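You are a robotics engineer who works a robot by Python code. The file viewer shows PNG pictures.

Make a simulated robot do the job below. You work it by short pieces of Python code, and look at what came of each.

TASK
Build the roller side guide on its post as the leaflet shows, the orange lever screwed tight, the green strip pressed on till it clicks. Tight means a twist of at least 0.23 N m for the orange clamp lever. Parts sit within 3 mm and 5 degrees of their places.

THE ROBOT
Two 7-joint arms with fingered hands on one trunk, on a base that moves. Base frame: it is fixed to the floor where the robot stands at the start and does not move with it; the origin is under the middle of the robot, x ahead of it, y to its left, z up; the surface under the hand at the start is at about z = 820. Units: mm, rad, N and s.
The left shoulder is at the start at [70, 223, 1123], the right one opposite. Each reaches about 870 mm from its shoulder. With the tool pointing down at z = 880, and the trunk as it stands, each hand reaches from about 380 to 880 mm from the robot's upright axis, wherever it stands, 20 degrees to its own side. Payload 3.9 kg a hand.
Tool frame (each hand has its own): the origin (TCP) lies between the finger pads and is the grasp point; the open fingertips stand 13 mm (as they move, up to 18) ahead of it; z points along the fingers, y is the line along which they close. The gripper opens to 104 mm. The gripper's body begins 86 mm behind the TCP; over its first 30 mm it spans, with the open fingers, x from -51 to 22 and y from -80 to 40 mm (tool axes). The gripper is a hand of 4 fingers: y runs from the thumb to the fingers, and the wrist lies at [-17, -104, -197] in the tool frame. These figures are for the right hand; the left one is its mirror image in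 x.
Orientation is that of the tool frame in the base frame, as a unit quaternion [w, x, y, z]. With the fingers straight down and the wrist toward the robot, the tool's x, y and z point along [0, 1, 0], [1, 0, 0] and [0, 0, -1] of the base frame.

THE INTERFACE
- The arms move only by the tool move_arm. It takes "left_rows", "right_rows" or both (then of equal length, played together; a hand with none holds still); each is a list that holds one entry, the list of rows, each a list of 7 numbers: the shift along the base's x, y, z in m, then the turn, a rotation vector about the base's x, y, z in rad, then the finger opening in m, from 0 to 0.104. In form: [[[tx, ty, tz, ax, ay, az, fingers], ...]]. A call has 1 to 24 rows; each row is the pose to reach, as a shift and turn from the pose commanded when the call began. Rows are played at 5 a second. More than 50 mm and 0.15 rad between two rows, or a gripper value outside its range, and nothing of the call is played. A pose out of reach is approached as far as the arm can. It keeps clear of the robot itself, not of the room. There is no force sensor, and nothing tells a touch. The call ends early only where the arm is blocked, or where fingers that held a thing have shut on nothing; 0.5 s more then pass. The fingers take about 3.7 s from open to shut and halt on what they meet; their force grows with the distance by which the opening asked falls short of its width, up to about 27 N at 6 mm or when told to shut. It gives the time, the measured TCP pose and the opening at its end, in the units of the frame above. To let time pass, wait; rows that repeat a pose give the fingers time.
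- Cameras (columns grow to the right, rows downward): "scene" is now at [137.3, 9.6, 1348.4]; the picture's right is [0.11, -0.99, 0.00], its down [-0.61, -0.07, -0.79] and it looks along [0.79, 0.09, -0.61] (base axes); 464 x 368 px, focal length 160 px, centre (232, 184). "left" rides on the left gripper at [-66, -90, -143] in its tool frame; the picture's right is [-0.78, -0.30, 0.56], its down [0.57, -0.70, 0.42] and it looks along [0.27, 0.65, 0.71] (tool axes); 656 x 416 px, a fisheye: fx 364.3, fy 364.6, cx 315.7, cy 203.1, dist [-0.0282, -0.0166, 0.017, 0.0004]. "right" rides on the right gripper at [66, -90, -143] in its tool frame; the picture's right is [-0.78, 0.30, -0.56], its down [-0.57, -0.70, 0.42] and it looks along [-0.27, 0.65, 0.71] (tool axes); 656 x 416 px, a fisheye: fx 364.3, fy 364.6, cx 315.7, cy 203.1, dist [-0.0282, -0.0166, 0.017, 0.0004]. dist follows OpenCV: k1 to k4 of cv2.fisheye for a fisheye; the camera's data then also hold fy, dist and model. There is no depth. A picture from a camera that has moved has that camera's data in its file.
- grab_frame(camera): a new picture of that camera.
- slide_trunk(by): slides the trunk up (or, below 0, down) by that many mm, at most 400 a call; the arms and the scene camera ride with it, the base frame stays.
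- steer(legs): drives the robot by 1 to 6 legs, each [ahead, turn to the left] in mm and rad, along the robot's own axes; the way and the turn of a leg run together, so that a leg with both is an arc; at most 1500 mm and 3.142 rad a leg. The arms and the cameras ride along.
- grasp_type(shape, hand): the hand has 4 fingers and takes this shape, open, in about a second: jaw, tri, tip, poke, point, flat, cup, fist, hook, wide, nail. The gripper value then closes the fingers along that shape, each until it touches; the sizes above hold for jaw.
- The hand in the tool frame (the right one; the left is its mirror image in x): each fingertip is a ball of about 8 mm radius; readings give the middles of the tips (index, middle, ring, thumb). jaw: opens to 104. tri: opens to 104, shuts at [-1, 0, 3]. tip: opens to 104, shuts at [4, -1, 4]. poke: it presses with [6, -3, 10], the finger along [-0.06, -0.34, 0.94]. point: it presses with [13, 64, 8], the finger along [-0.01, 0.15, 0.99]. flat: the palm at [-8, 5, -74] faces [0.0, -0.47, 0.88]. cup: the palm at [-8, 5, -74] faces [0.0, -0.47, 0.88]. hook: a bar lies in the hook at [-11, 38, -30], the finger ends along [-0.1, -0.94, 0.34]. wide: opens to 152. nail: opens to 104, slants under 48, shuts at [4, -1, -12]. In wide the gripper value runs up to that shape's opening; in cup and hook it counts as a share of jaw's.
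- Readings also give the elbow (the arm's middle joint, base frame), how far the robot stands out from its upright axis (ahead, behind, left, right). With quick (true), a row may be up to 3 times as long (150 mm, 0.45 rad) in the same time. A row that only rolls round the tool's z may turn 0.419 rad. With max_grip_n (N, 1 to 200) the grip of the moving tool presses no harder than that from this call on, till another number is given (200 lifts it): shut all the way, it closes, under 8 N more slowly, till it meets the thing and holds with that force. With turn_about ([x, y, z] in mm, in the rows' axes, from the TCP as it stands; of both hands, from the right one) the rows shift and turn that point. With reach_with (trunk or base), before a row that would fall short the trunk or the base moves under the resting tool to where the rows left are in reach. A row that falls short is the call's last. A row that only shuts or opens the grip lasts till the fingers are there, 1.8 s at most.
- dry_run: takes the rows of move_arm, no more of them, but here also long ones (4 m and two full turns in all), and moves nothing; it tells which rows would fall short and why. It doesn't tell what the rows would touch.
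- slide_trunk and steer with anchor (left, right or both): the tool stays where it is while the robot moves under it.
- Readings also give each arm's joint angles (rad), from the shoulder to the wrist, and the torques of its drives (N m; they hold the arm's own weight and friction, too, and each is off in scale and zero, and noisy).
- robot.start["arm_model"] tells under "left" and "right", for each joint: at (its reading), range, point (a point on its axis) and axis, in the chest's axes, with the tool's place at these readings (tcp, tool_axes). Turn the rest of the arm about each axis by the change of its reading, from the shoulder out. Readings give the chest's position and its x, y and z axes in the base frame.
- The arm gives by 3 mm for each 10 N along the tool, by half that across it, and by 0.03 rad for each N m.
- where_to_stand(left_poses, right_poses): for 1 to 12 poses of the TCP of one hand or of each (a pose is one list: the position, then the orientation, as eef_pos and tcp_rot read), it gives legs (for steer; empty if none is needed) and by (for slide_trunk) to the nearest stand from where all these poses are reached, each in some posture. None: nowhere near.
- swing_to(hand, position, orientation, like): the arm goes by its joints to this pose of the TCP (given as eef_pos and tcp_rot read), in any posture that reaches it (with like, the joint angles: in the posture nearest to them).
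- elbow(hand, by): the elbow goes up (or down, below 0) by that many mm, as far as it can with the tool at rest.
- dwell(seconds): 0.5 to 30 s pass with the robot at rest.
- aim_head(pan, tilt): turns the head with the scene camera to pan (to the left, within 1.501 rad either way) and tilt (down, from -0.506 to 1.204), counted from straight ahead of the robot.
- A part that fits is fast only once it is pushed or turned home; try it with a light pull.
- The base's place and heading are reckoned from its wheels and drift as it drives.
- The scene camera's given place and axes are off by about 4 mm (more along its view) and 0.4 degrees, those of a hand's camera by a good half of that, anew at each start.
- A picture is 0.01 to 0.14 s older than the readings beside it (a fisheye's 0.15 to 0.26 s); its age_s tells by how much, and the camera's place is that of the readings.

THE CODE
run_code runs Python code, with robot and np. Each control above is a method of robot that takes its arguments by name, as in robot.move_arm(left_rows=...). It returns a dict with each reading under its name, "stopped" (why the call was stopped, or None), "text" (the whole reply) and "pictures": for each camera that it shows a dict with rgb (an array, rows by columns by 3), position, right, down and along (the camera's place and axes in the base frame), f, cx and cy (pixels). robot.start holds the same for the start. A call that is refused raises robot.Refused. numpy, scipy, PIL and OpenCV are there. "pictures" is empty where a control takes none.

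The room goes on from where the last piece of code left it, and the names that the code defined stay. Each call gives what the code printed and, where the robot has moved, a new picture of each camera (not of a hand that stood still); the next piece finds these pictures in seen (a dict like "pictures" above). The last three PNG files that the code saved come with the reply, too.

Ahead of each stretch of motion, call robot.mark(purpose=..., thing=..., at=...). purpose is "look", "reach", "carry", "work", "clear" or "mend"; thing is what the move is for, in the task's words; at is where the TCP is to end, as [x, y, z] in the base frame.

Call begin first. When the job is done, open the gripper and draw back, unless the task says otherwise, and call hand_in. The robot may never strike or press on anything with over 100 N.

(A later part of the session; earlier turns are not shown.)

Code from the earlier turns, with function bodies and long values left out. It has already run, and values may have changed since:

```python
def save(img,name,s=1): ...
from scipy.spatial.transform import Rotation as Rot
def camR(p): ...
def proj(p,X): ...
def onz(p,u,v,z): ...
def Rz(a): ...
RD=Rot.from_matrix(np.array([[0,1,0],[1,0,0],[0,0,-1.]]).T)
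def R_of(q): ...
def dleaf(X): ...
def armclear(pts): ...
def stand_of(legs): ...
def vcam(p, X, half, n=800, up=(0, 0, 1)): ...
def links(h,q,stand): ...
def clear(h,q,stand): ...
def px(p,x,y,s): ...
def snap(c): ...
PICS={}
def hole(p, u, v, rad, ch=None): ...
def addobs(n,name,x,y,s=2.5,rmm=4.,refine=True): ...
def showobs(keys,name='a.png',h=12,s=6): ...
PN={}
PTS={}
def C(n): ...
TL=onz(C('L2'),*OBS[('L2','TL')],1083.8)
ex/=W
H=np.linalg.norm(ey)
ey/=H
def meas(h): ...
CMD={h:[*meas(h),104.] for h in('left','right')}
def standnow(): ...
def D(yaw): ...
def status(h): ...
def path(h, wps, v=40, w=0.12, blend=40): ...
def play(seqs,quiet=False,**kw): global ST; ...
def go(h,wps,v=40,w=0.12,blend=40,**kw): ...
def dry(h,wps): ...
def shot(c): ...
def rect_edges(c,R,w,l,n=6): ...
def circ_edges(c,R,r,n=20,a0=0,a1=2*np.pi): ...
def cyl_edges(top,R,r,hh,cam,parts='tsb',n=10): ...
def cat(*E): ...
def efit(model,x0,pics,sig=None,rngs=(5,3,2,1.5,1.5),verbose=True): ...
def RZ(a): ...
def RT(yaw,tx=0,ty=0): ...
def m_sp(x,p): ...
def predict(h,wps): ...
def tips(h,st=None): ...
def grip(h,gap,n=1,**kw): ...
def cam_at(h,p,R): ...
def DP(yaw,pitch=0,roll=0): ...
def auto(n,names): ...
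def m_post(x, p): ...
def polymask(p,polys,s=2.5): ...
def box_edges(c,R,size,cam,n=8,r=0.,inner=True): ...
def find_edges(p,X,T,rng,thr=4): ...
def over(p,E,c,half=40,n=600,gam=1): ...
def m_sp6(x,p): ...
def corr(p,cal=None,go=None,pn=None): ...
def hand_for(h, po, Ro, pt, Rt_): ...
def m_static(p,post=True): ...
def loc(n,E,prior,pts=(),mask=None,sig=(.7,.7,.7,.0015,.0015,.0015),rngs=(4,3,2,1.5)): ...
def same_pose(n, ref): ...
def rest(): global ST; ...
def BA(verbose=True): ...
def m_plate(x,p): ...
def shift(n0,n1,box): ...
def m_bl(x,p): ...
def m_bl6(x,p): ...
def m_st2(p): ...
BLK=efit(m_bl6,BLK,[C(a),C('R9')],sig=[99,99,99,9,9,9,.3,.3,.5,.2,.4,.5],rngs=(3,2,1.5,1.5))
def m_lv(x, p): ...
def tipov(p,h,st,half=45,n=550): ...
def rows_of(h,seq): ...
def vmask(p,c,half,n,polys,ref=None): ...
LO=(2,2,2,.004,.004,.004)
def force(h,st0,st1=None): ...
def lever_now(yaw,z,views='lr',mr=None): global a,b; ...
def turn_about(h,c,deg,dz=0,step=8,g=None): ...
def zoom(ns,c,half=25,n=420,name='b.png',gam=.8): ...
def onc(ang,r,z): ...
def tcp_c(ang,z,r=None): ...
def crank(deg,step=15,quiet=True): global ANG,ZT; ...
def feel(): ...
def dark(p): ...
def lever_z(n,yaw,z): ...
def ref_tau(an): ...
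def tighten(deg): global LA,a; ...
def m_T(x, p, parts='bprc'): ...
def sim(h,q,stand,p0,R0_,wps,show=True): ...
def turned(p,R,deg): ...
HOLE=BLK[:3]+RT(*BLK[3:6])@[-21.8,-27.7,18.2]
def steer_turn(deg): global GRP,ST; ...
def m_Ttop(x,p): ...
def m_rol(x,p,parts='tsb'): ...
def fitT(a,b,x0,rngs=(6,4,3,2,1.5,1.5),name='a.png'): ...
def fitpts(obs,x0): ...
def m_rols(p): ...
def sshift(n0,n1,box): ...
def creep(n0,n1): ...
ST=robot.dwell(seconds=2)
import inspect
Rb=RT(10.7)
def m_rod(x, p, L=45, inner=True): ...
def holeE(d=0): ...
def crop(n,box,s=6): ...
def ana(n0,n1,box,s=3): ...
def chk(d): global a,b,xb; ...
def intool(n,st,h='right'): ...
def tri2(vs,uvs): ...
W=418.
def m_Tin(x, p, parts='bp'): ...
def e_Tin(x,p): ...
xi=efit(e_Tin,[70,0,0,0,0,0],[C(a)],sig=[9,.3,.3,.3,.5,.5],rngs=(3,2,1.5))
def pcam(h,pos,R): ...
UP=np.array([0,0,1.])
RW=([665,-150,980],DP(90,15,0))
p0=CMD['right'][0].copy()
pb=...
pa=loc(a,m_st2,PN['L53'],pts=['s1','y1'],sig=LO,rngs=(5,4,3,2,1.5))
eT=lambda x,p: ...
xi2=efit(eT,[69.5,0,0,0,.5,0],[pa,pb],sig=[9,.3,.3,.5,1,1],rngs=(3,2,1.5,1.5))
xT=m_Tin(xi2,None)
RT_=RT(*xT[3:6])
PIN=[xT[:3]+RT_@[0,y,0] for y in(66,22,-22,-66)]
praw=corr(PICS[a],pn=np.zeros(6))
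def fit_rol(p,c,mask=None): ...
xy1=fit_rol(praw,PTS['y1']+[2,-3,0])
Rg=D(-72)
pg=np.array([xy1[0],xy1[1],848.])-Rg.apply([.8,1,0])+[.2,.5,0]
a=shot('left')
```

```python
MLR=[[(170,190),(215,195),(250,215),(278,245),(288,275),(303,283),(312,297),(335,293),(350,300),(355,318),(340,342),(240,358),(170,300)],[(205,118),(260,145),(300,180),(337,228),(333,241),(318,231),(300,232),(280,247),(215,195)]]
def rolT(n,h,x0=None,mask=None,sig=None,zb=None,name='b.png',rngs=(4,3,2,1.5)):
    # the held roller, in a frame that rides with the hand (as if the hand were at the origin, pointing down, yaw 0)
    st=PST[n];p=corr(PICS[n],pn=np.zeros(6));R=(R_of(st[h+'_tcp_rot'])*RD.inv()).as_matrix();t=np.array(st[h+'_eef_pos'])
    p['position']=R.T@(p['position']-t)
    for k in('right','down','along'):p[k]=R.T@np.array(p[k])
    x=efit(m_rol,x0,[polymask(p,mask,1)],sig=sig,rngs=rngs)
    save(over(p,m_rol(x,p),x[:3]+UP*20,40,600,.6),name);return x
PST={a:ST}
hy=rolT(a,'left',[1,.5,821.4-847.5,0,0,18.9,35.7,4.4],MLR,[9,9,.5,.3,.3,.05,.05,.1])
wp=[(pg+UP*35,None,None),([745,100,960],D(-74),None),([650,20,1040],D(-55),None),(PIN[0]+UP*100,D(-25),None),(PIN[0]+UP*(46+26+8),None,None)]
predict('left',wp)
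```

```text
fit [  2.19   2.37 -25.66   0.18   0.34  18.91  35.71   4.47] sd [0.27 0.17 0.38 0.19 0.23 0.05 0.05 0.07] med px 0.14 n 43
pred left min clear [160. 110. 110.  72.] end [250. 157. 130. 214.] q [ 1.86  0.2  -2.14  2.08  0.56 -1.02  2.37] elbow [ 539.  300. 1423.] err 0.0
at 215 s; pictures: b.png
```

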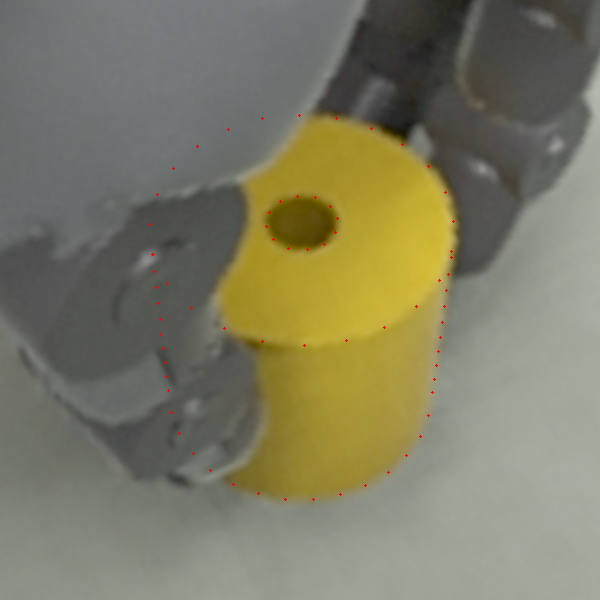

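```python
AX=RT_[:,2].copy();TILT=Rot.from_rotvec(np.cross(UP,AX))
def on_pin(i,hx,yaw,hgt):
    # TCP pose that puts the held roller's bottom hgt above the bar, on the axis of pin i
    M=TILT*Rz(yaw)*Rot.from_matrix(RT(0,hx[3],hx[4])).inv();return PIN[i]+AX*hgt-M.apply(hx[:3]),M*RD
pp,Rp=on_pin(0,hy,-25,46+7)
robot.mark(purpose='carry',thing='yellow roller',at=on_pin(0,hy,-25,0)[0].round(1).tolist())
wp=[(pg+UP*35,None,None),([745,100,960],D(-74),None),([650,20,1040],D(-55),None),(pp+[12,0,30],Rp,None),(pp,Rp,None)]
go('left',wp,v=32,w=.11,blend=22);rest()
a0=a;a=shot('left');b=shot('right');PST[a]=ST
def m_st3(p): return cat(m_st2(p),m_T(xT,p))
hy2=rolT(a,'left',hy,MLR,[9,9,.3,2,2,.05,.05,.1])
pb=loc(b,m_st3,same_pose(b,'R40'),rngs=(3,2,1.5))
save(np.hstack([over(C(n),m_st3(C(n)),PIN[1]+UP*20,120,800,.8) for n in(a,b)]),'a.png')
```

```text
left t 219.1 stopped None pos [521.6   8.7 978. ] ypr [-25.07  -0.97   0.88] err [-0.3 -1.8 -0.5] [ 0.06  0.04 -0.06] gap 29.7
   tips [[-10.0, 22.0, 3.9], [10.6, 23.3, 3.8], [30.4, -3.9, -63.4], [-0.1, -23.1, 3.2]]
   q [ 1.77   0.213 -2.089  2.073  0.546 -1.112  2.288] tau [12.8, 5.68, 7.73, -0.07, -1.01, -0.29, 0.09] elbow [543.5, 311.5, 1399.1] chest [ 168.9  161.9 1349.9   -0.8] clear [231. 162. 136. 221.]
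pic L56
pic R41
fit [  0.63   2.23 -25.51  -0.42   0.61  18.94  35.72   4.47] sd [0.22 0.16 0.27 0.27 0.31 0.05 0.05 0.07] med px 0.18 n 43
loc R41 [-0.2   1.54 -0.47] [ 0.4 -1.3 -0.7] med 0.31 318 []
at 220 s; pictures: scene, left, b.png, a.png
```

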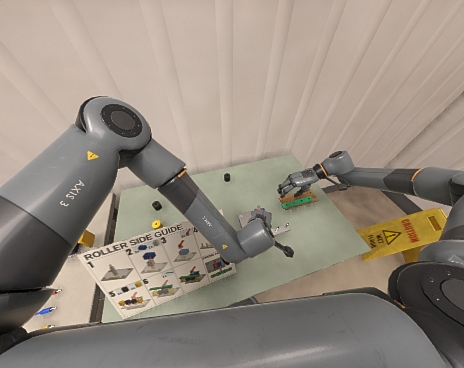

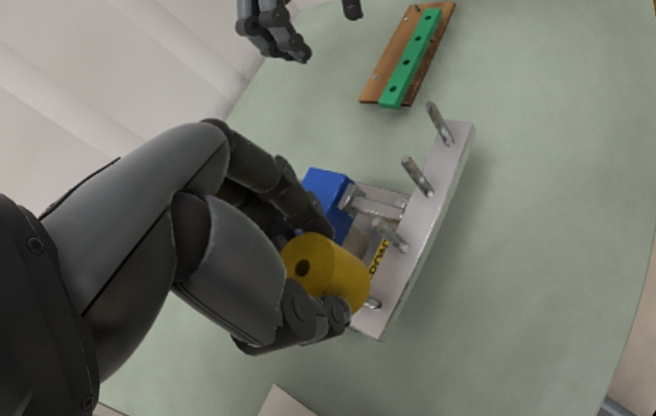

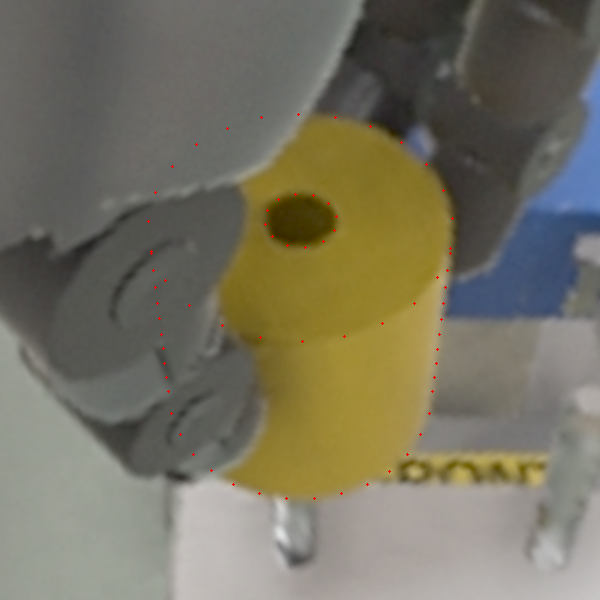

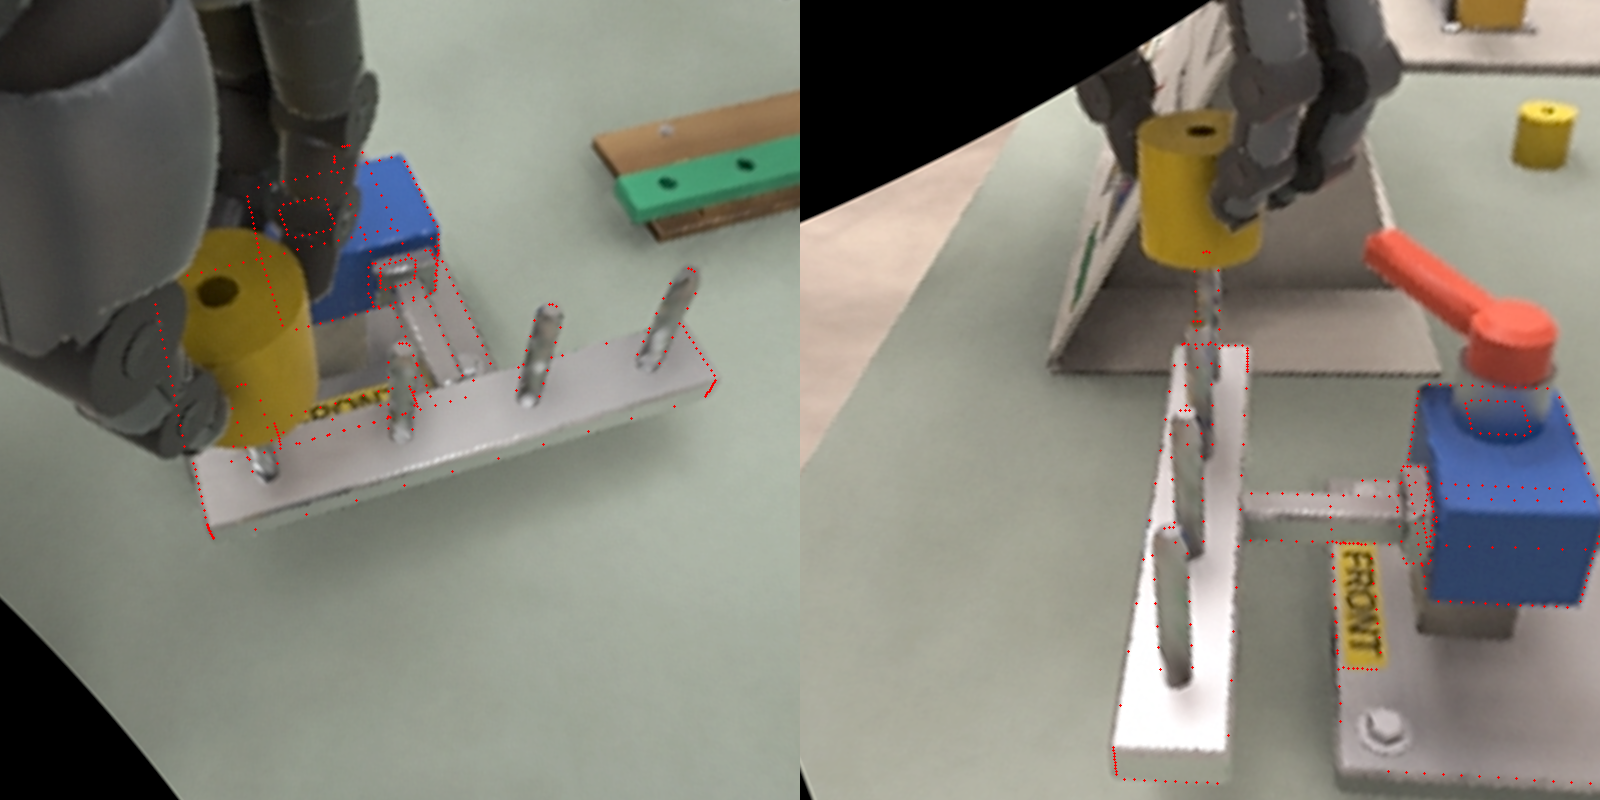

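```python
MLH=[[(0,190),(205,115),(260,140),(305,178),(340,235),(365,255),(374,285),(368,305),(355,320),(342,345),(240,362),(170,310),(100,416),(0,416)]]
def m_loc(p): return cat(m_bl6(BLK,p),m_T(xT,p,'bp'))
pa=loc(a,m_loc,np.zeros(6),pts=['s1','s2','s3','s4'],mask=[[(2.5*u,2.5*v) for u,v in MLH[0]]],sig=LO,rngs=(4,3,2,1.5))
def rol_world(n,h,hx):
    # roller pose from its pose in the hand, through the localised camera
    st=PST[n];M=(R_of(st[h+'_tcp_rot'])*RD.inv());p0=corr(PICS[n],pn=np.zeros(6));p1=C(n);A=camR(p1)@camR(p0).T
    o=p1['position']+A@(np.array(st[h+'_eef_pos'])+M.apply(hx[:3])-p0['position']);ax=A@M.apply(RT(0,hx[3],hx[4])[:,2])
    return np.array([*o,np.degrees(-ax[1]),np.degrees(ax[0]),*hx[5:]])
def rel(x,i):
    print('bottom vs pin',(RT_.T@(x[:3]-PIN[i])).round(2),'tilt',np.degrees(RT_.T@RT(0,x[3],x[4])[:,2])[:2].round(2))
xw=rol_world(a,'left',hy2);rel(xw,0)
xw2_=efit(m_rol,xw,[polymask(C(a),MLR,1),C(b)],sig=[9,9,1,2,2,.05,.05,.1],rngs=(3,2,1.5,1.2));rel(xw2_,0)
save(np.hstack([over(C(n),cat(m_rol(xw2_,C(n)),m_loc(C(n))),PIN[0]+UP*45,55,800,.7) for n in(a,b)]),'a.png')
```

```text
loc L56 [ 0.54  0.41 -3.57] [-0.7 -5.8 -2.9] med 0.44 139 [[0.1, 0.0], [0.0, -0.1], [0.0, -0.4], [-0.0, -0.4]]
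bottom vs pin [-0.25 -1.22 49.72] tilt [0.38 0.42]
fit [524.3   10.53 951.4    0.11  -0.8   18.9   35.73   4.46] sd [0.14 0.13 0.1  0.25 0.24 0.05 0.05 0.08] med px 0.21 n 96
bottom vs pin [-1.42 -1.11 51.5 ] tilt [0.34 0.48]
at 220 s; pictures: a.png
```

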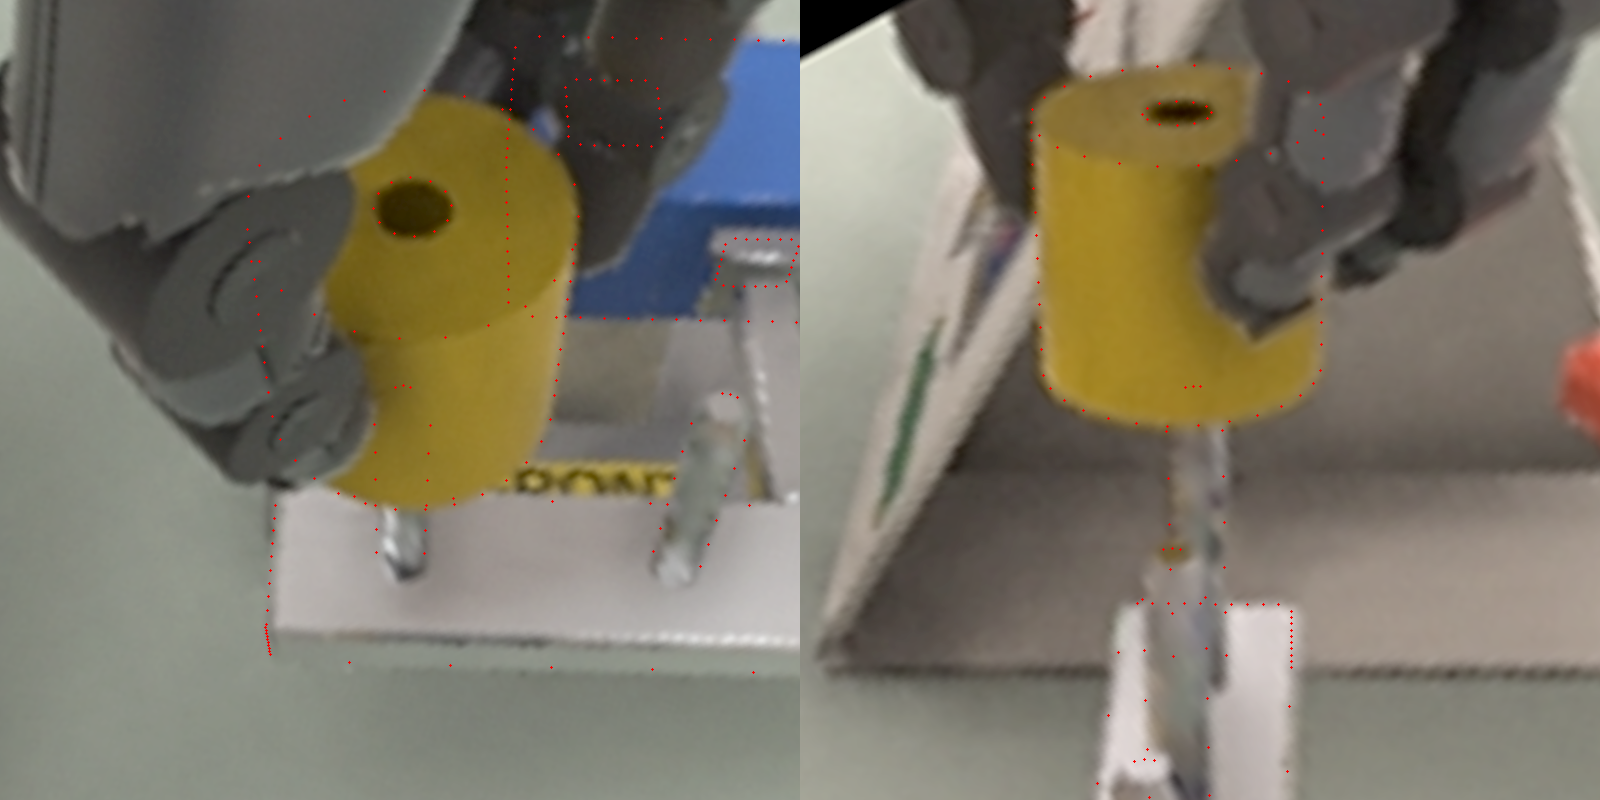

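```python
def lower(h,dx,dy,hgt,mid=41.5):
    st0=ST;p0=CMD[h][0]+RT_@[dx,dy,0];R_,g=CMD[h][1:]
    seq=[(p0-AX*(hgt-z),R_,g) for z in(hgt-1,max(hgt-3,47.5),46,44,mid)]
    play({h:seq},quiet=True);F=force(h,st0);print('F',F.round(1),'err',(meas(h)[0]-CMD[h][0]).round(1))
    if F[2]>3.5: return False
    go(h,[(p0-AX*(hgt-.2),None,None)],v=8,blend=1);print('F',force(h,st0).round(1));return True
robot.mark(purpose='carry',thing='yellow roller',at=(CMD['left'][0]+RT_@[1.6,1.1,-51.3]).round(1).tolist())
ok=lower('left',1.6,1.1,51.5)
a=shot('left');b=shot('right');PST[a]=ST;pb=loc(b,m_st2,same_pose(b,'R40'),rngs=(3,2,1.5))
def seated(i): return np.array([*PIN[i],np.degrees(-AX[1]),np.degrees(AX[0]),18.9,35.7,4.4])
save(over(pb,cat(m_rol(seated(0),pb),m_T(xT,pb)),PIN[1]+UP*30,90,900,.7),'a.png')
```

```text
F [ 1.3  0.1 -1.7] err [-1.  -1.5 -1.8]
left t 222.9 stopped None pos [525.4  10.8 926.5] ypr [-25.07  -0.9    0.78] err [ 1.2 -1.7 -0.8] [-0.01  0.13 -0.06] gap 29.7
   tips [[-10.0, 22.0, 3.9], [10.6, 23.3, 3.8], [30.4, -3.8, -64.7], [-0.1, -23.1, 3.2]]
   q [ 1.494  0.213 -2.084  1.939  0.394 -1.171  2.166] tau [12.54, 2.91, 7.68, 1.1, -1.35, -0.21, 0.18] elbow [543.3, 337.4, 1317.5] chest [ 168.5  161.3 1348.9   -0.8] clear [155. 121. 119. 197.]
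F [ 2.9 -0.7 -3.8]
pic L57
pic R42
loc R42 [-0.05  1.67 -0.55] [ 0.1 -1.1 -0.5] med 0.28 174 []
at 223 s; pictures: scene, left, a.png
```

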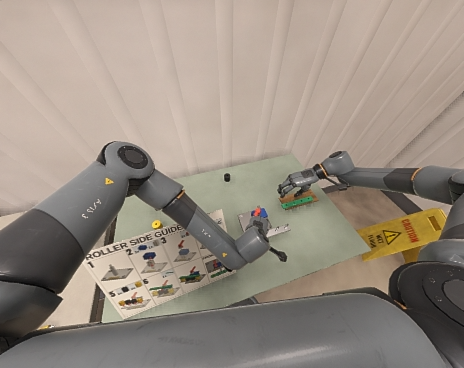

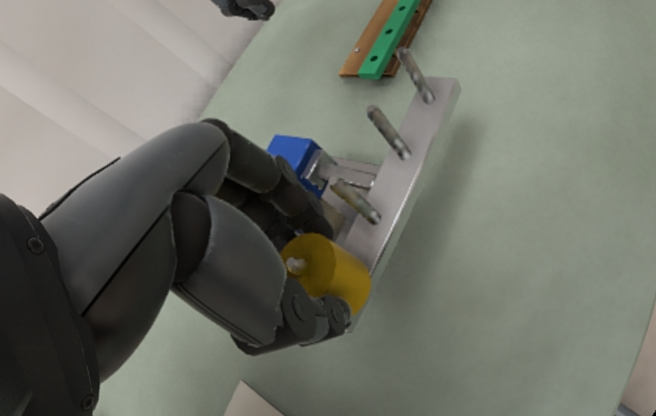

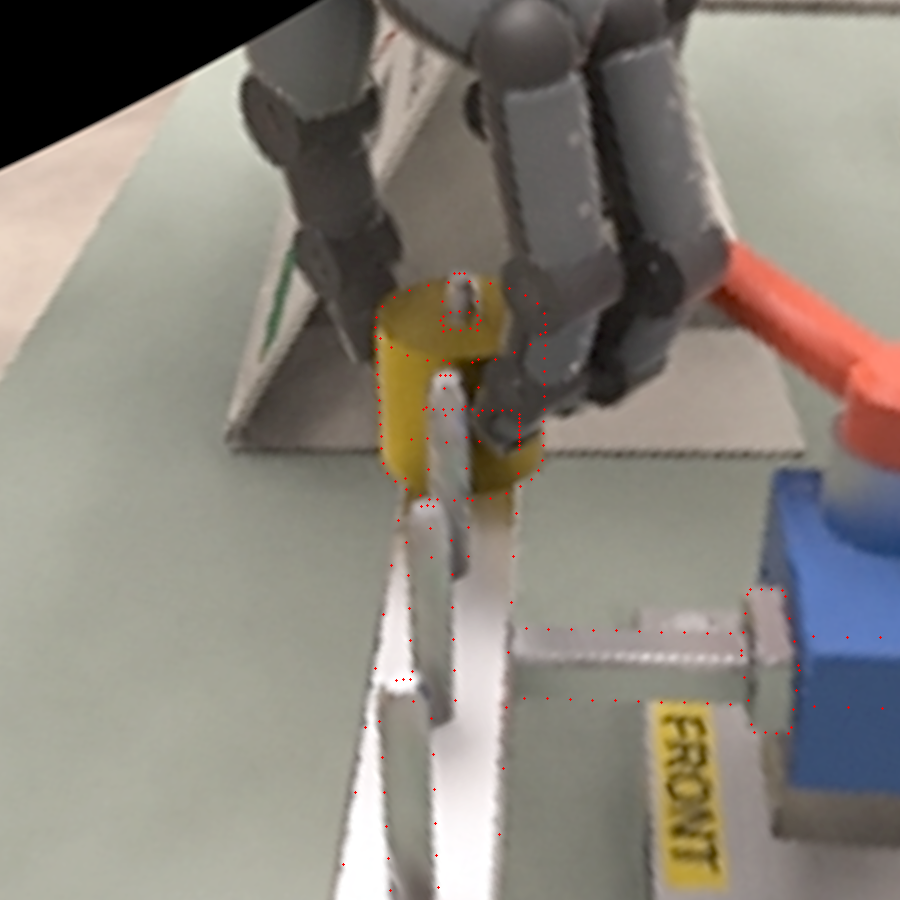

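```python
p0=CMD['left'][0].copy()
for y1_,y2_,x2 in((-35,-40,760),(-30,-30,760),(-40,-50,760),(-35,-40,790)):
    wp=[(p0+AX*70,None,44.),([650,15,1040],D(y1_),56.),([x2,140,1030],D(y2_),60.),([780,400,970],D(-40),None),(PTS['b2']+[0,0,32],D(-40),None)]
    predict('left',wp)
```

```text
pred left min clear [171. 113. 113. 111.] end [182. 137. 173. 171.] q [ 1.23  1.14 -2.17  1.39  0.57  0.23  1.01] elbow [ 458.  591. 1339.] err 0.0
pred left min clear [171. 113. 113. 116.] end [181. 137. 174. 171.] q [ 1.22  1.14 -2.16  1.38  0.54  0.23  1.04] elbow [ 457.  592. 1337.] err 0.0
pred left min clear [171. 114. 114. 108.] end [183. 138. 173. 171.] q [ 1.24  1.14 -2.18  1.39  0.6   0.23  0.99] elbow [ 459.  591. 1340.] err 0.0
pred left min clear [171. 113. 113. 122.] end [184. 138. 172. 171.] q [ 1.25  1.13 -2.19  1.4   0.63  0.23  0.96] elbow [ 460.  590. 1341.] err 0.0
at 223 s; pictures: none, as the robot has not moved
```

```python
robot.mark(purpose='clear',thing='yellow roller',at=(p0+AX*70).round(1).tolist())
grip('left',43.,quiet=True);print(ST['left_finger_gap'])
if ST['left_finger_gap']>39:
    robot.mark(purpose='reach',thing='black roller',at=(PTS['b2']-UP*9).round(1).tolist())
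    wp=[(p0+AX*75,None,44.),([650,15,1040],D(-30),56.),([760,140,1030],D(-33),60.),([775,400,970],D(-40),None),(PTS['b2']+[0,0,32],D(-40),None)]
    go('left',wp,v=38,blend=25);rest();a=shot('left');b=shot('right');PST[a]=ST
    xb2=fit_rol(dark(corr(PICS[a],pn=np.zeros(6))),PTS['b2'])
    pb=loc(b,m_st2,same_pose(b,'R40'),rngs=(3,2,1.5))
    save(over(pb,cat(m_rol(seated(0),pb),m_T(xT,pb)),PIN[1]+UP*10,110,900,.7),'a.png')
```

```text
42.3
left t 229.2 stopped None pos [766.4 476.8 888. ] ypr [-39.79   0.05  -0.1 ] err [-0.   0.8 -0.9] [-0.05  0.1   0.21] gap 59.1
   tips [[-10.4, 36.8, 4.1], [11.1, 36.7, 3.6], [29.8, -6.6, -53.9], [0.6, -37.4, 2.6]]
   q [ 1.227  1.143 -2.161  1.391  0.557  0.222  1.026] tau [16.27, 6.86, 6.17, -3.04, 0.04, 0.55, 0.12] elbow [457.9, 593.2, 1335.7] chest [ 168.1  162.  1347.6   -0.8] clear [181. 136. 172. 171.]
pic L58
pic R43
numpy/_core/fromnumeric.py:3860: RuntimeWarning: Mean of empty slice.
  return _methods._mean(a, axis=axis, dtype=dtype,
numpy/_core/_methods.py:144: RuntimeWarning: invalid value encountered in scalar divide
  ret = ret.dtype.type(ret / rcount)
fit [766.42 475.99 821.4    0.     0.    18.9   35.7    4.4 ] sd [20.   20.    0.7   0.01  0.01  0.05  0.05  0.1 ] med px nan n 0
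loc R43 [-0.08  2.04 -0.74] [-0.7 -1.5 -0.7] med 0.26 176 []
at 230 s; pictures: scene, left, b.png, a.png
```

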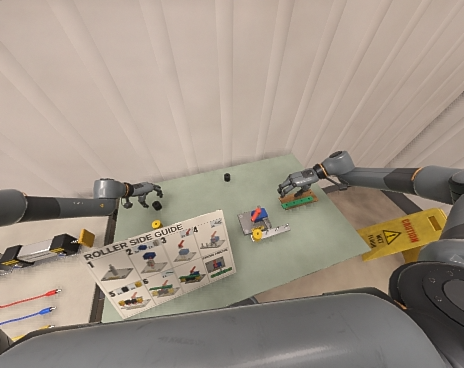

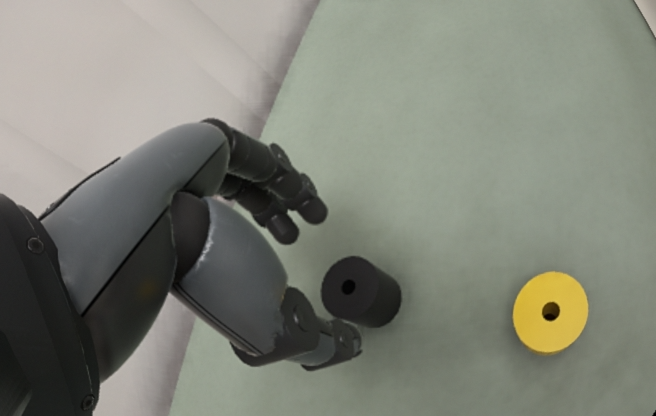

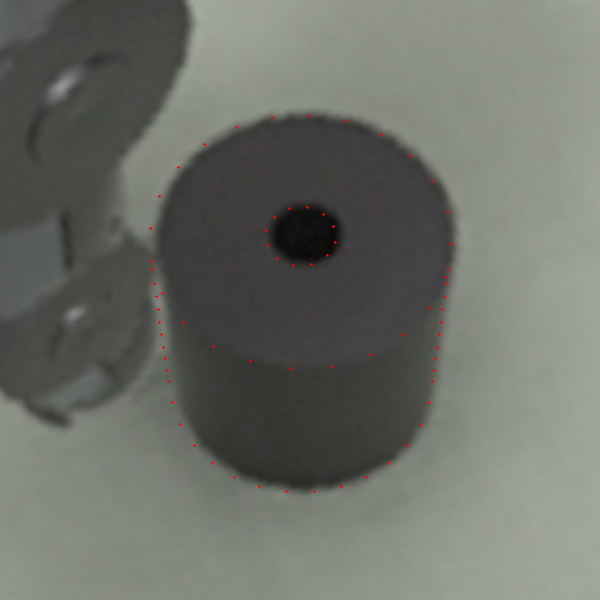

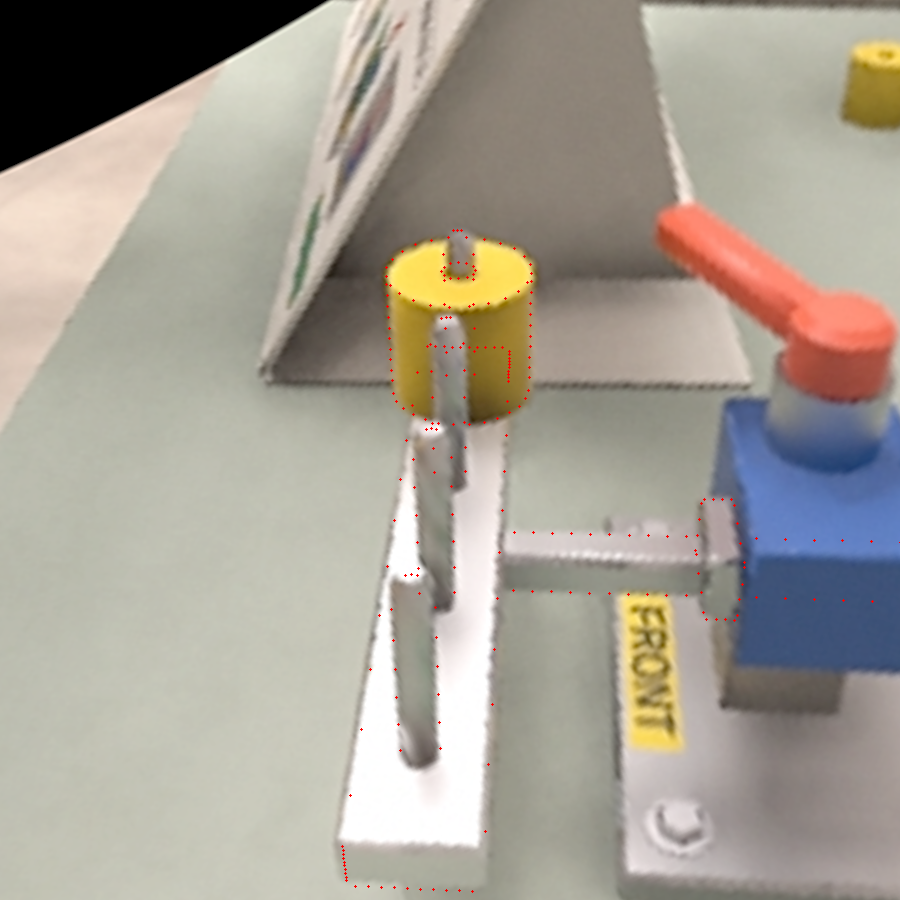

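```python
praw=corr(PICS[a],pn=np.zeros(6));xy2=fit_rol(praw,PTS['y2']);xb2=fit_rol(praw,PTS['b2'])
def updT(pics,x0):
    global xT,RT_,PIN,AX,TILT
    x=efit(eT,x0,pics,sig=[2,.2,.2,.5,.5,1],rngs=(3,2,1.5,1.5))
    xT=m_Tin(x,None);RT_=RT(*xT[3:6]);PIN=[xT[:3]+RT_@[0,y,0] for y in(66,22,-22,-66)];AX=RT_[:,2].copy();TILT=Rot.from_rotvec(np.cross(UP,AX));print(np.round(PIN,1).tolist(),AX);return x
xi3=updT([pb],xi2)
def pick(h,x,yaw,thing):
    global pg,a
    Rg=D(yaw);pg=np.array([x[0],x[1],848.])-Rg.apply([1.5 if h=='left' else -1,1,0])
    robot.mark(purpose='reach',thing=thing,at=pg.round(1).tolist())
    go(h,[(pg+UP*22,Rg,58.),(pg,Rg,50.)],v=12,blend=6,quiet=True)
    grip(h,20.,max_grip_n=12);n=shot(h);PST[n]=ST;return n
a=pick('left',xb2,-40,'black roller')
hb=rolT(a,'left',[1,1.5,821.4-meas('left')[0][2],0,0,18.9,35.7,4.4],MLR,[9,9,.5,.3,.3,.05,.05,.1])
pp,Rp=on_pin(1,hy2,2,53)
wp=[(pg+UP*45,None,None),([775,400,980],D(-38),None),([760,140,1030],D(-25),None),([650,0,1035],D(-12),None),(pp+[12,0,30],Rp,None),(pp,Rp,None)]
predict('left',wp+[(pp-UP*53,None,None)])
```

```text
fit [655.34 455.24 822.27  -0.    -0.    18.94  35.7    4.46] sd [0.04 0.08 0.46 0.01 0.01 0.04 0.05 0.05] med px 0.11 n 66
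fit [766.94 475.21 820.97   0.     0.    18.87  35.7    4.44] sd [0.29 0.06 0.47 0.01 0.01 0.05 0.05 0.07] med px 0.20 n 67
fit [69.74 -0.2  -0.56  0.12  0.89 -0.22] sd [0.08 0.16 0.14 0.07 0.1  0.14] med px 0.35 n 148
[[526.3, 12.7, 899.5], [534.5, -30.6, 899.7], [542.8, -73.8, 899.9], [551.0, -117.0, 900.0]] [-0.016  0.001  1.   ]
left t 232.4 stopped None pos [764.9 473.5 847.6] ypr [-39.69   0.05  -0.1 ] err [-0.3 -1.2 -0.4] [-0.05  0.1   0.31] gap 28.5
   tips [[-9.4, 20.3, 4.2], [11.0, 22.6, 4.0], [30.4, -7.4, -59.1], [-0.3, -24.7, 3.0]]
   q [ 1.101  1.058 -2.08   1.269  0.585  0.232  0.97 ] tau [16.25, 7.59, 5.64, -2.2, 0.0, 0.63, 0.09] elbow [455.5, 584.3, 1301.5] chest [ 168.3  161.9 1347.6   -0.8] clear [146. 117. 182. 187.]
pic L59
fit [  2.     3.39 -25.8    0.38   0.27  18.91  35.71   4.43] sd [0.31 0.19 0.43 0.26 0.27 0.05 0.05 0.08] med px 0.30 n 36
pred left min clear [163. 110. 110. 118.] end [163. 151. 172. 261.] q [ 1.52 -0.06 -1.99  1.69  0.77 -1.4   2.44] elbow [ 520.  260. 1306.] err 0.0
at 232 s; pictures: scene, left, b.png
```

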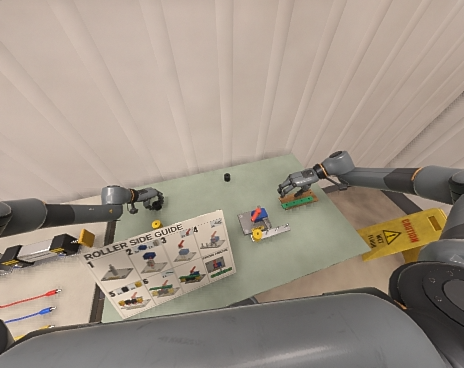

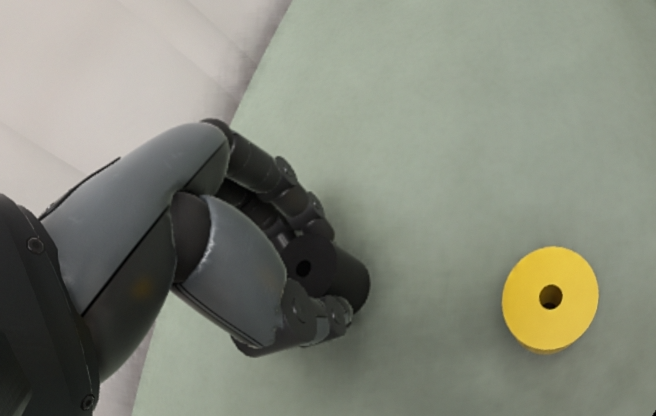

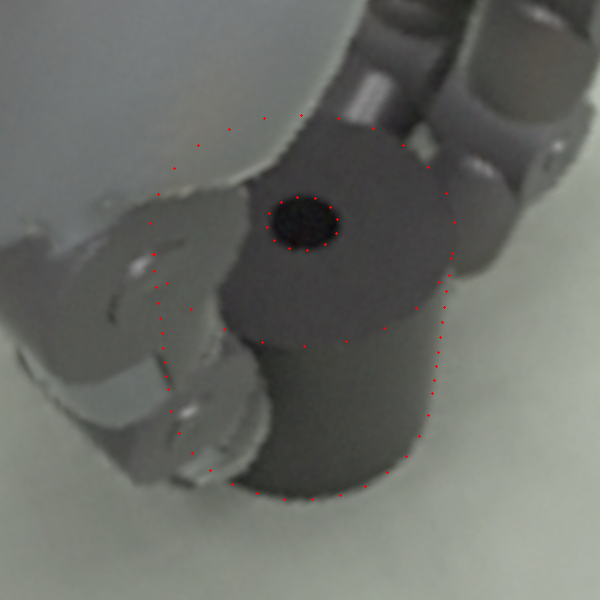

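```python
hb_=hb.copy();hb_[:2]=[.6,2.4];hb_[3:5]=[0,.4]
pp,Rp=on_pin(1,hb_,2,53.5);pp+=[.8,1,0]
robot.mark(purpose='carry',thing='black roller',at=on_pin(1,hb_,2,0)[0].round(1).tolist())
wp=[(pg+UP*45,None,None),([775,400,980],D(-38),None),([760,140,1030],D(-25),None),([650,10,1035],D(-12),None),(pp+[12,4,30],Rp,None),(pp,Rp,None)]
go('left',wp,v=34,w=.11,blend=22);rest()
def hover(i,hx,ref='R40'):
    global a,b,xw2_,hx2
    a=shot('left');b=shot('right');PST[a]=ST
    hx2=rolT(a,'left',hx,MLR,[9,9,.3,2,2,.05,.05,.1])
    pb=loc(b,m_st2,same_pose(b,ref),rngs=(3,2,1.5))
    pa=loc(a,m_loc,np.zeros(6),pts=[k for k in['s1','s2','s3','s4'] if 8<proj(corr(PICS[a],pn=np.zeros(6)),PTS[k])[1]],mask=[[(2.5*u,2.5*v) for u,v in MLH[0]]],sig=(1.5,1.5,.6,.003,.003,.003),rngs=(4,3,2,1.5))
    xw=rol_world(a,'left',hx2);rel(xw,i)
    xw2_=efit(m_rol,xw,[polymask(C(a),MLR,1),C(b)],sig=[9,9,1,1,1,.05,.05,.1],rngs=(3,2,1.5,1.2));rel(xw2_,i)
    save(np.hstack([over(C(n),cat(m_rol(xw2_,C(n)),m_loc(C(n))),PIN[i]+UP*45,55,800,.6) for n in(a,b)]),'a.png')
hover(1,hb_)
```

```text
left t 237.9 stopped None pos [531.5 -33.7 978.3] ypr [ 2.11 -1.46 -0.19] err [-1.9 -1.8 -0.7] [-0.1  -0.15  0.11] gap 29.2
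   tips [[-9.4, 20.3, 4.2], [10.8, 21.1, 4.3], [29.6, -4.0, -64.0], [0.3, -23.7, 2.6]]
   q [ 1.569  0.024 -1.871  1.815  0.799 -1.487  2.396] tau [12.53, 4.04, 8.64, 0.79, -1.31, -0.28, 0.07] elbow [530.5, 272.7, 1330.3] chest [ 168.6  161.4 1348.9   -0.8] clear [190. 177. 184. 277.]
pic L60
pic R44
fit [  0.5    3.02 -25.95   1.53   0.88  18.88  35.71   4.5 ] sd [0.35 0.24 0.28 0.39 0.54 0.05 0.05 0.07] med px 0.33 n 40
loc R44 [-2.11  1.96 -0.57] [ 0.8 -1.4  0. ] med 0.31 170 []
loc L60 [-0.26 -1.02  0.72] [-2.3  1.5  3.9] med 0.31 106 [[-0.1, -0.0], [-0.1, 0.1], [0.0, -0.0], [0.1, 0.0]]
bottom vs pin [-1.9  -0.82 53.33] tilt [ 0.24 -1.35]
fit [533.49 -31.53 951.17   0.37  -0.95  18.9   35.71   4.47] sd [0.13 0.15 0.09 0.25 0.24 0.04 0.05 0.07] med px 0.19 n 102
bottom vs pin [-0.39 -0.96 51.5 ] tilt [-0.12 -0.41]
at 238 s; pictures: scene, left, b.png, a.png
```

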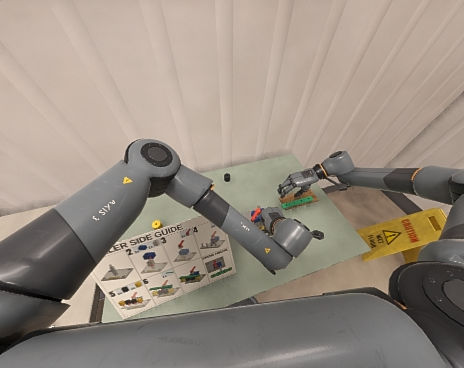

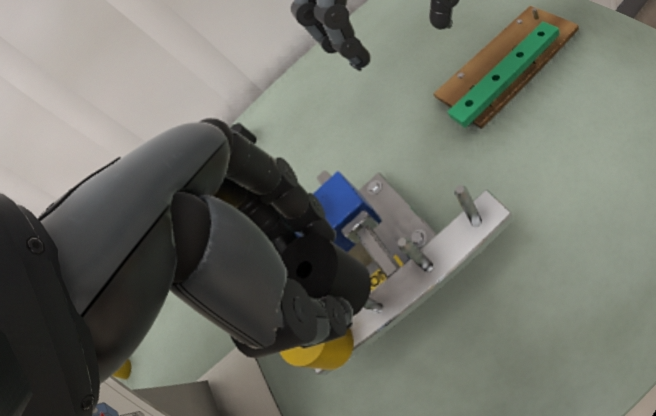

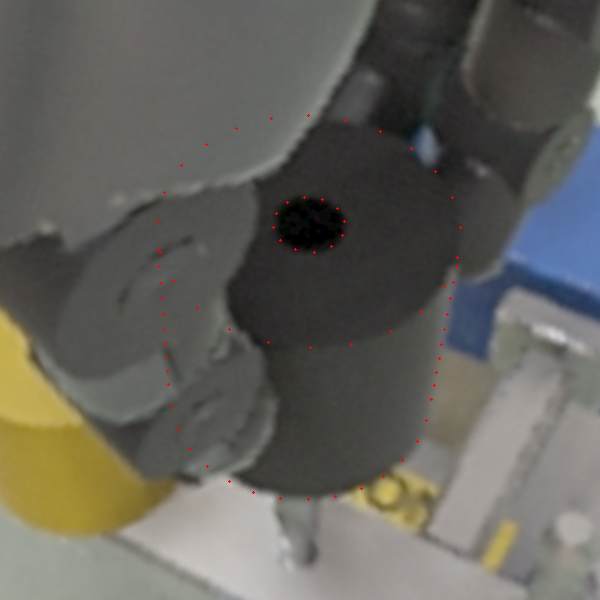

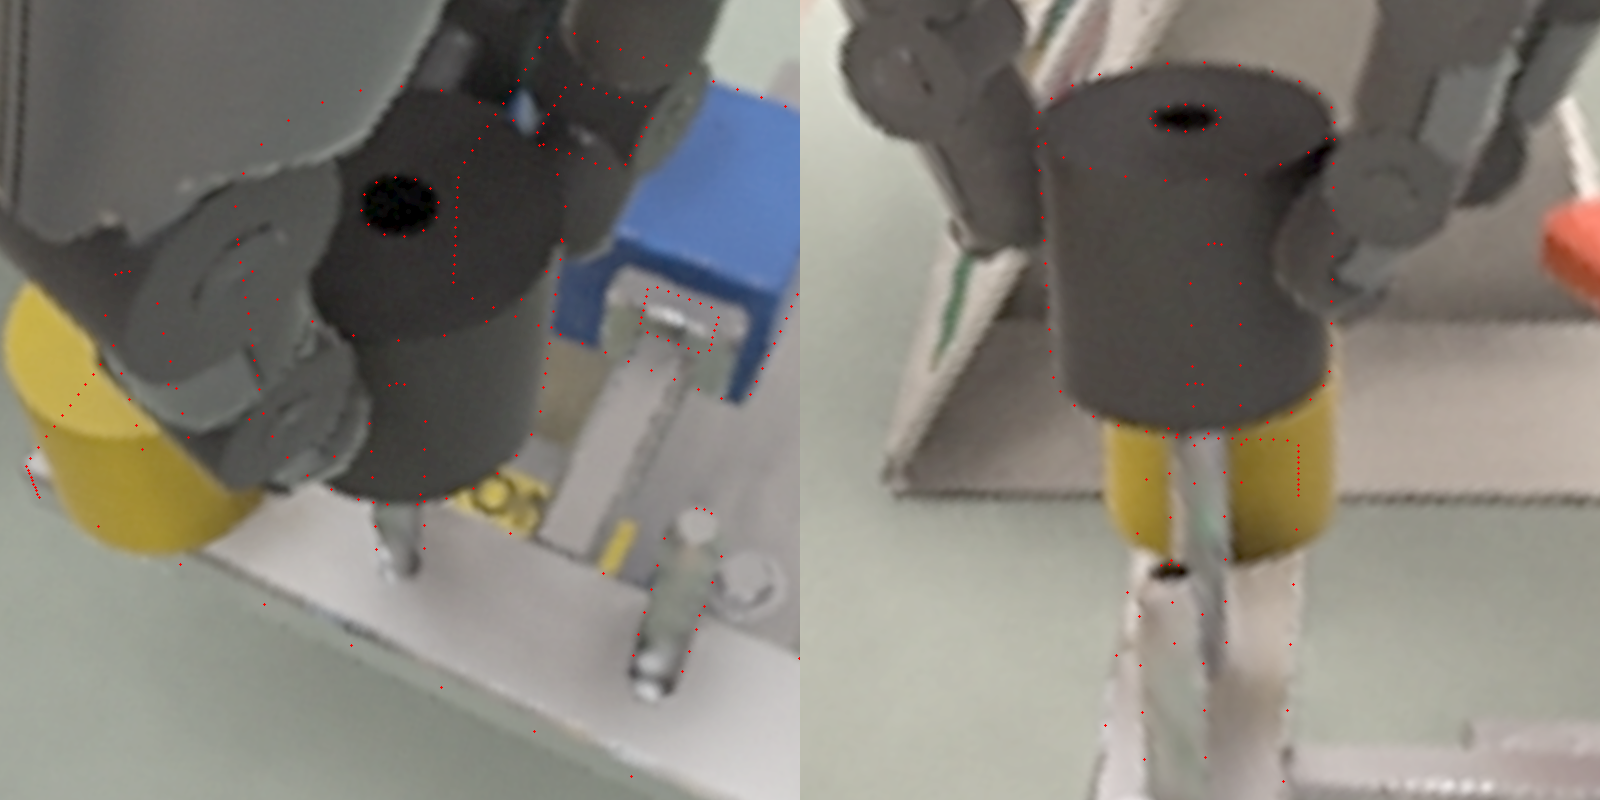

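```python
robot.mark(purpose='carry',thing='black roller',at=(CMD['left'][0]+RT_@[.5,1,-51.3]).round(1).tolist())
ok=lower('left',.5,1.0,51.3)
a=shot('left');b=shot('right');PST[a]=ST;pb=loc(b,m_st2,same_pose(b,'R44'),rngs=(3,2,1.5))
save(over(pb,cat(m_rol(seated(1),pb),m_T(xT,pb)),PIN[1]+UP*30,90,900,.7),'a.png')
```

```text
F [ 1.7 -0.9 -2.4] err [ 0.6 -0.3  0.2]
left t 241.5 stopped None pos [533.5 -31.9 926.8] ypr [ 2.11 -1.54 -0.11] err [-1.  -1.  -1.1] [-0.02 -0.23  0.11] gap 28.9
   tips [[-9.4, 20.3, 4.2], [10.8, 21.1, 4.3], [29.6, -4.0, -64.0], [0.3, -23.7, 2.6]]
   q [ 1.449 -0.028 -1.95   1.695  0.702 -1.447  2.391] tau [12.93, 2.49, 8.36, 0.75, -1.26, -0.37, 0.11] elbow [519.7, 272.5, 1289.3] chest [ 167.5  162.4 1348.7   -0.8] clear [151. 144. 171. 260.]
F [ 2.9 -1.3 -3.1]
pic L61
pic R45
loc R45 [-2.05  1.6   0.18] [ 0.7 -2.3  0.4] med 0.30 172 []
at 241 s; pictures: scene, left, a.png
```

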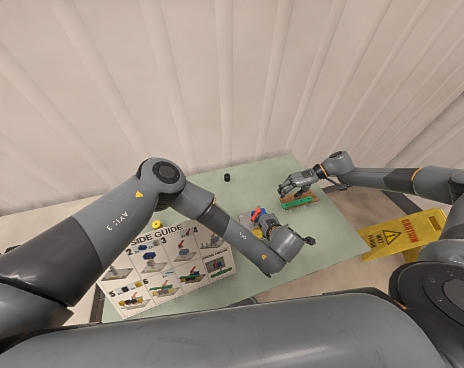

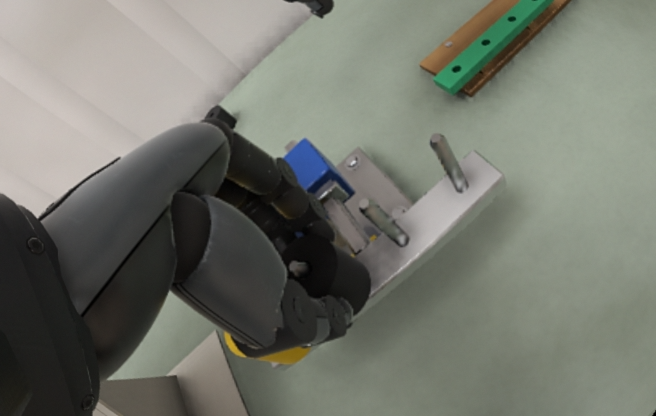

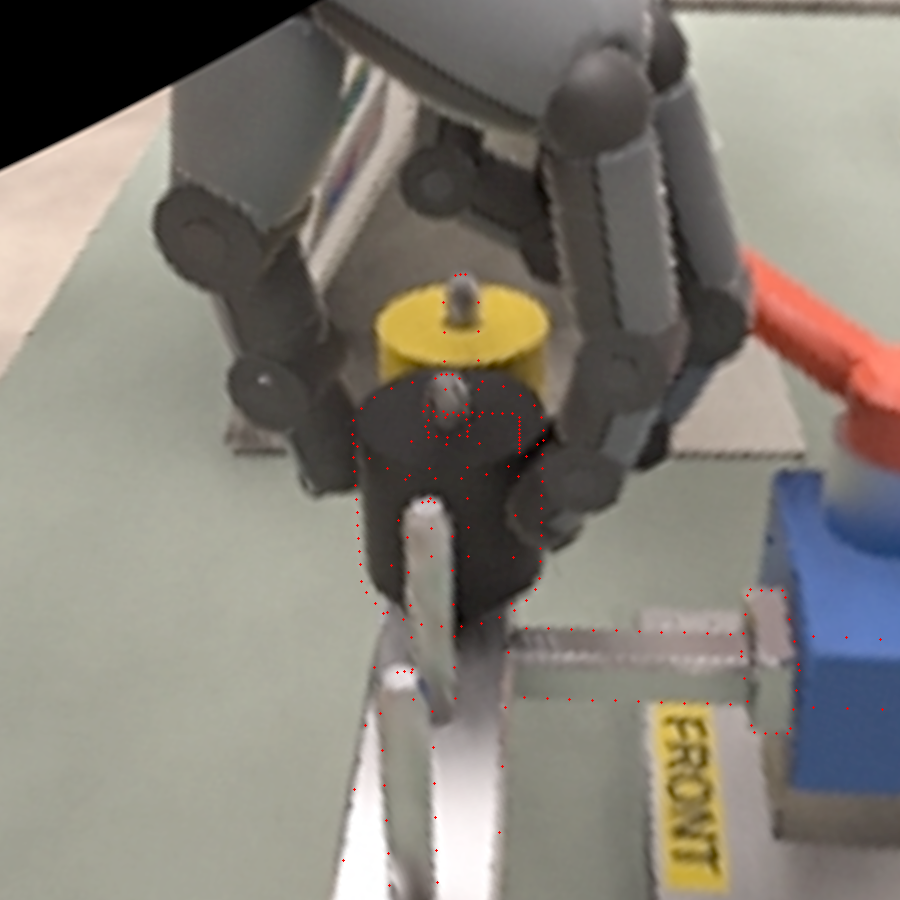

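```python
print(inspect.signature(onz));BF=onz(C('L47'),576,348,822);print(BF,onz(C('L54'),614,304,822))
TRc=TL+ex*W;eb=BF-TRc;eb-=ex*(eb@ex);HB=np.linalg.norm(eb);eb/=HB
def dleaf(X):
    X=np.atleast_2d(X)-TL;a=np.clip(X@ex,0,W);out=[]
    for e_,h_ in((ey,H),(eb,HB)):
        b=np.clip(X@e_,0,h_);out.append(np.linalg.norm(X-a[:,None]*ex-b[:,None]*e_,axis=1).min())
    return min(out)
p0=CMD['left'][0].copy();Y2=np.array([xy2[0],xy2[1],857.])
for ye in(-70,-80,-90):
    wp=[(p0+AX*75,None,44.),([650,10,1035],D(-15),56.),([760,140,1030],D(-35),60.),([730,400,990],D(ye+10),None),(Y2+[10,-5,70],D(ye),None),(Y2+[0,0,32],D(ye),None)]
    predict('left',wp+[(Y2-UP*9,None,None)]);print(min(dleaf(p) for p,_,_ in path('left',wp)))
```

```text
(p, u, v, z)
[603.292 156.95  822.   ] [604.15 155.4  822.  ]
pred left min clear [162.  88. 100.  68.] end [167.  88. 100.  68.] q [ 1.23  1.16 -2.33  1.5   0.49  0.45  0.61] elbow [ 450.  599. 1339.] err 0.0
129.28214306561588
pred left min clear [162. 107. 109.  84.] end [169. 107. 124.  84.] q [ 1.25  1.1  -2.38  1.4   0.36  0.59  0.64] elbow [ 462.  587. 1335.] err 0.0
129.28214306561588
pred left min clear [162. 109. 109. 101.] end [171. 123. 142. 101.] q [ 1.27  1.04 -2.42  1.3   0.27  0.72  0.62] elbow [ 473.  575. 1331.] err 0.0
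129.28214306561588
at 241 s; pictures: none, as the robot has not moved
```

```python
robot.mark(purpose='clear',thing='black roller',at=(p0+AX*70).round(1).tolist())
grip('left',43.,quiet=True);print(ST['left_finger_gap'])
if ST['left_finger_gap']>39:
    robot.mark(purpose='reach',thing='yellow roller',at=(Y2-UP*9).round(1).tolist());ye=-85
    wp=[(p0+AX*75,None,44.),([650,10,1035],D(-18),56.),([760,140,1030],D(-42),60.),([730,400,990],D(ye+8),None),(Y2+[10,-5,70],D(ye),None),(Y2+[0,0,32],D(ye),None)]
    go('left',wp,v=38,blend=25);rest();a=shot('left');b=shot('right');PST[a]=ST
    xy2=fit_rol(corr(PICS[a],pn=np.zeros(6)),Y2)
    pb=loc(b,m_st2,same_pose(b,'R45'),rngs=(4,3,2,1.5));xi3=updT([pb],xi3)
    save(over(pb,cat(m_rol(seated(1),pb),m_T(xT,pb)),PIN[1]+UP*10,110,900,.7),'a.png')
```

```text
42.1
left t 247.8 stopped None pos [654.5 453.9 889.1] ypr [-84.73  -0.23   0.1 ] err [-0.8 -1.3  0.1] [-0.22 -0.12  0.27] gap 59.0
   tips [[-10.1, 38.2, 3.4], [10.8, 38.6, 4.0], [29.9, -7.1, -53.4], [-0.5, -38.6, 3.1]]
   q [ 1.225  1.223 -2.208  1.422 -0.017  0.661  0.864] tau [14.32, 7.12, 5.72, -1.26, 0.59, 0.59, 0.03] elbow [438.7, 609.0, 1351.9] chest [ 167.7  162.7 1349.    -0.8] clear [190. 127. 144.  96.]
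pic L62
pic R46
fit [655.49 454.12 821.33  -0.    -0.    18.9   35.7    4.43] sd [0.2  0.22 0.46 0.01 0.01 0.04 0.05 0.07] med px 0.24 n 70
loc R46 [-2.53  1.52 -0.24] [ 0.1 -2.9  0.8] med 0.30 174 []
fit [69.68 -0.2  -0.55 -0.35  1.08 -0.26] sd [0.1  0.16 0.14 0.1  0.11 0.18] med px 0.31 n 129
[[526.6, 13.5, 899.2], [534.5, -29.8, 899.4], [542.4, -73.1, 899.6], [550.3, -116.4, 899.8]] [-0.019  0.001  1.   ]
at 248 s; pictures: scene, left, b.png, a.png
```

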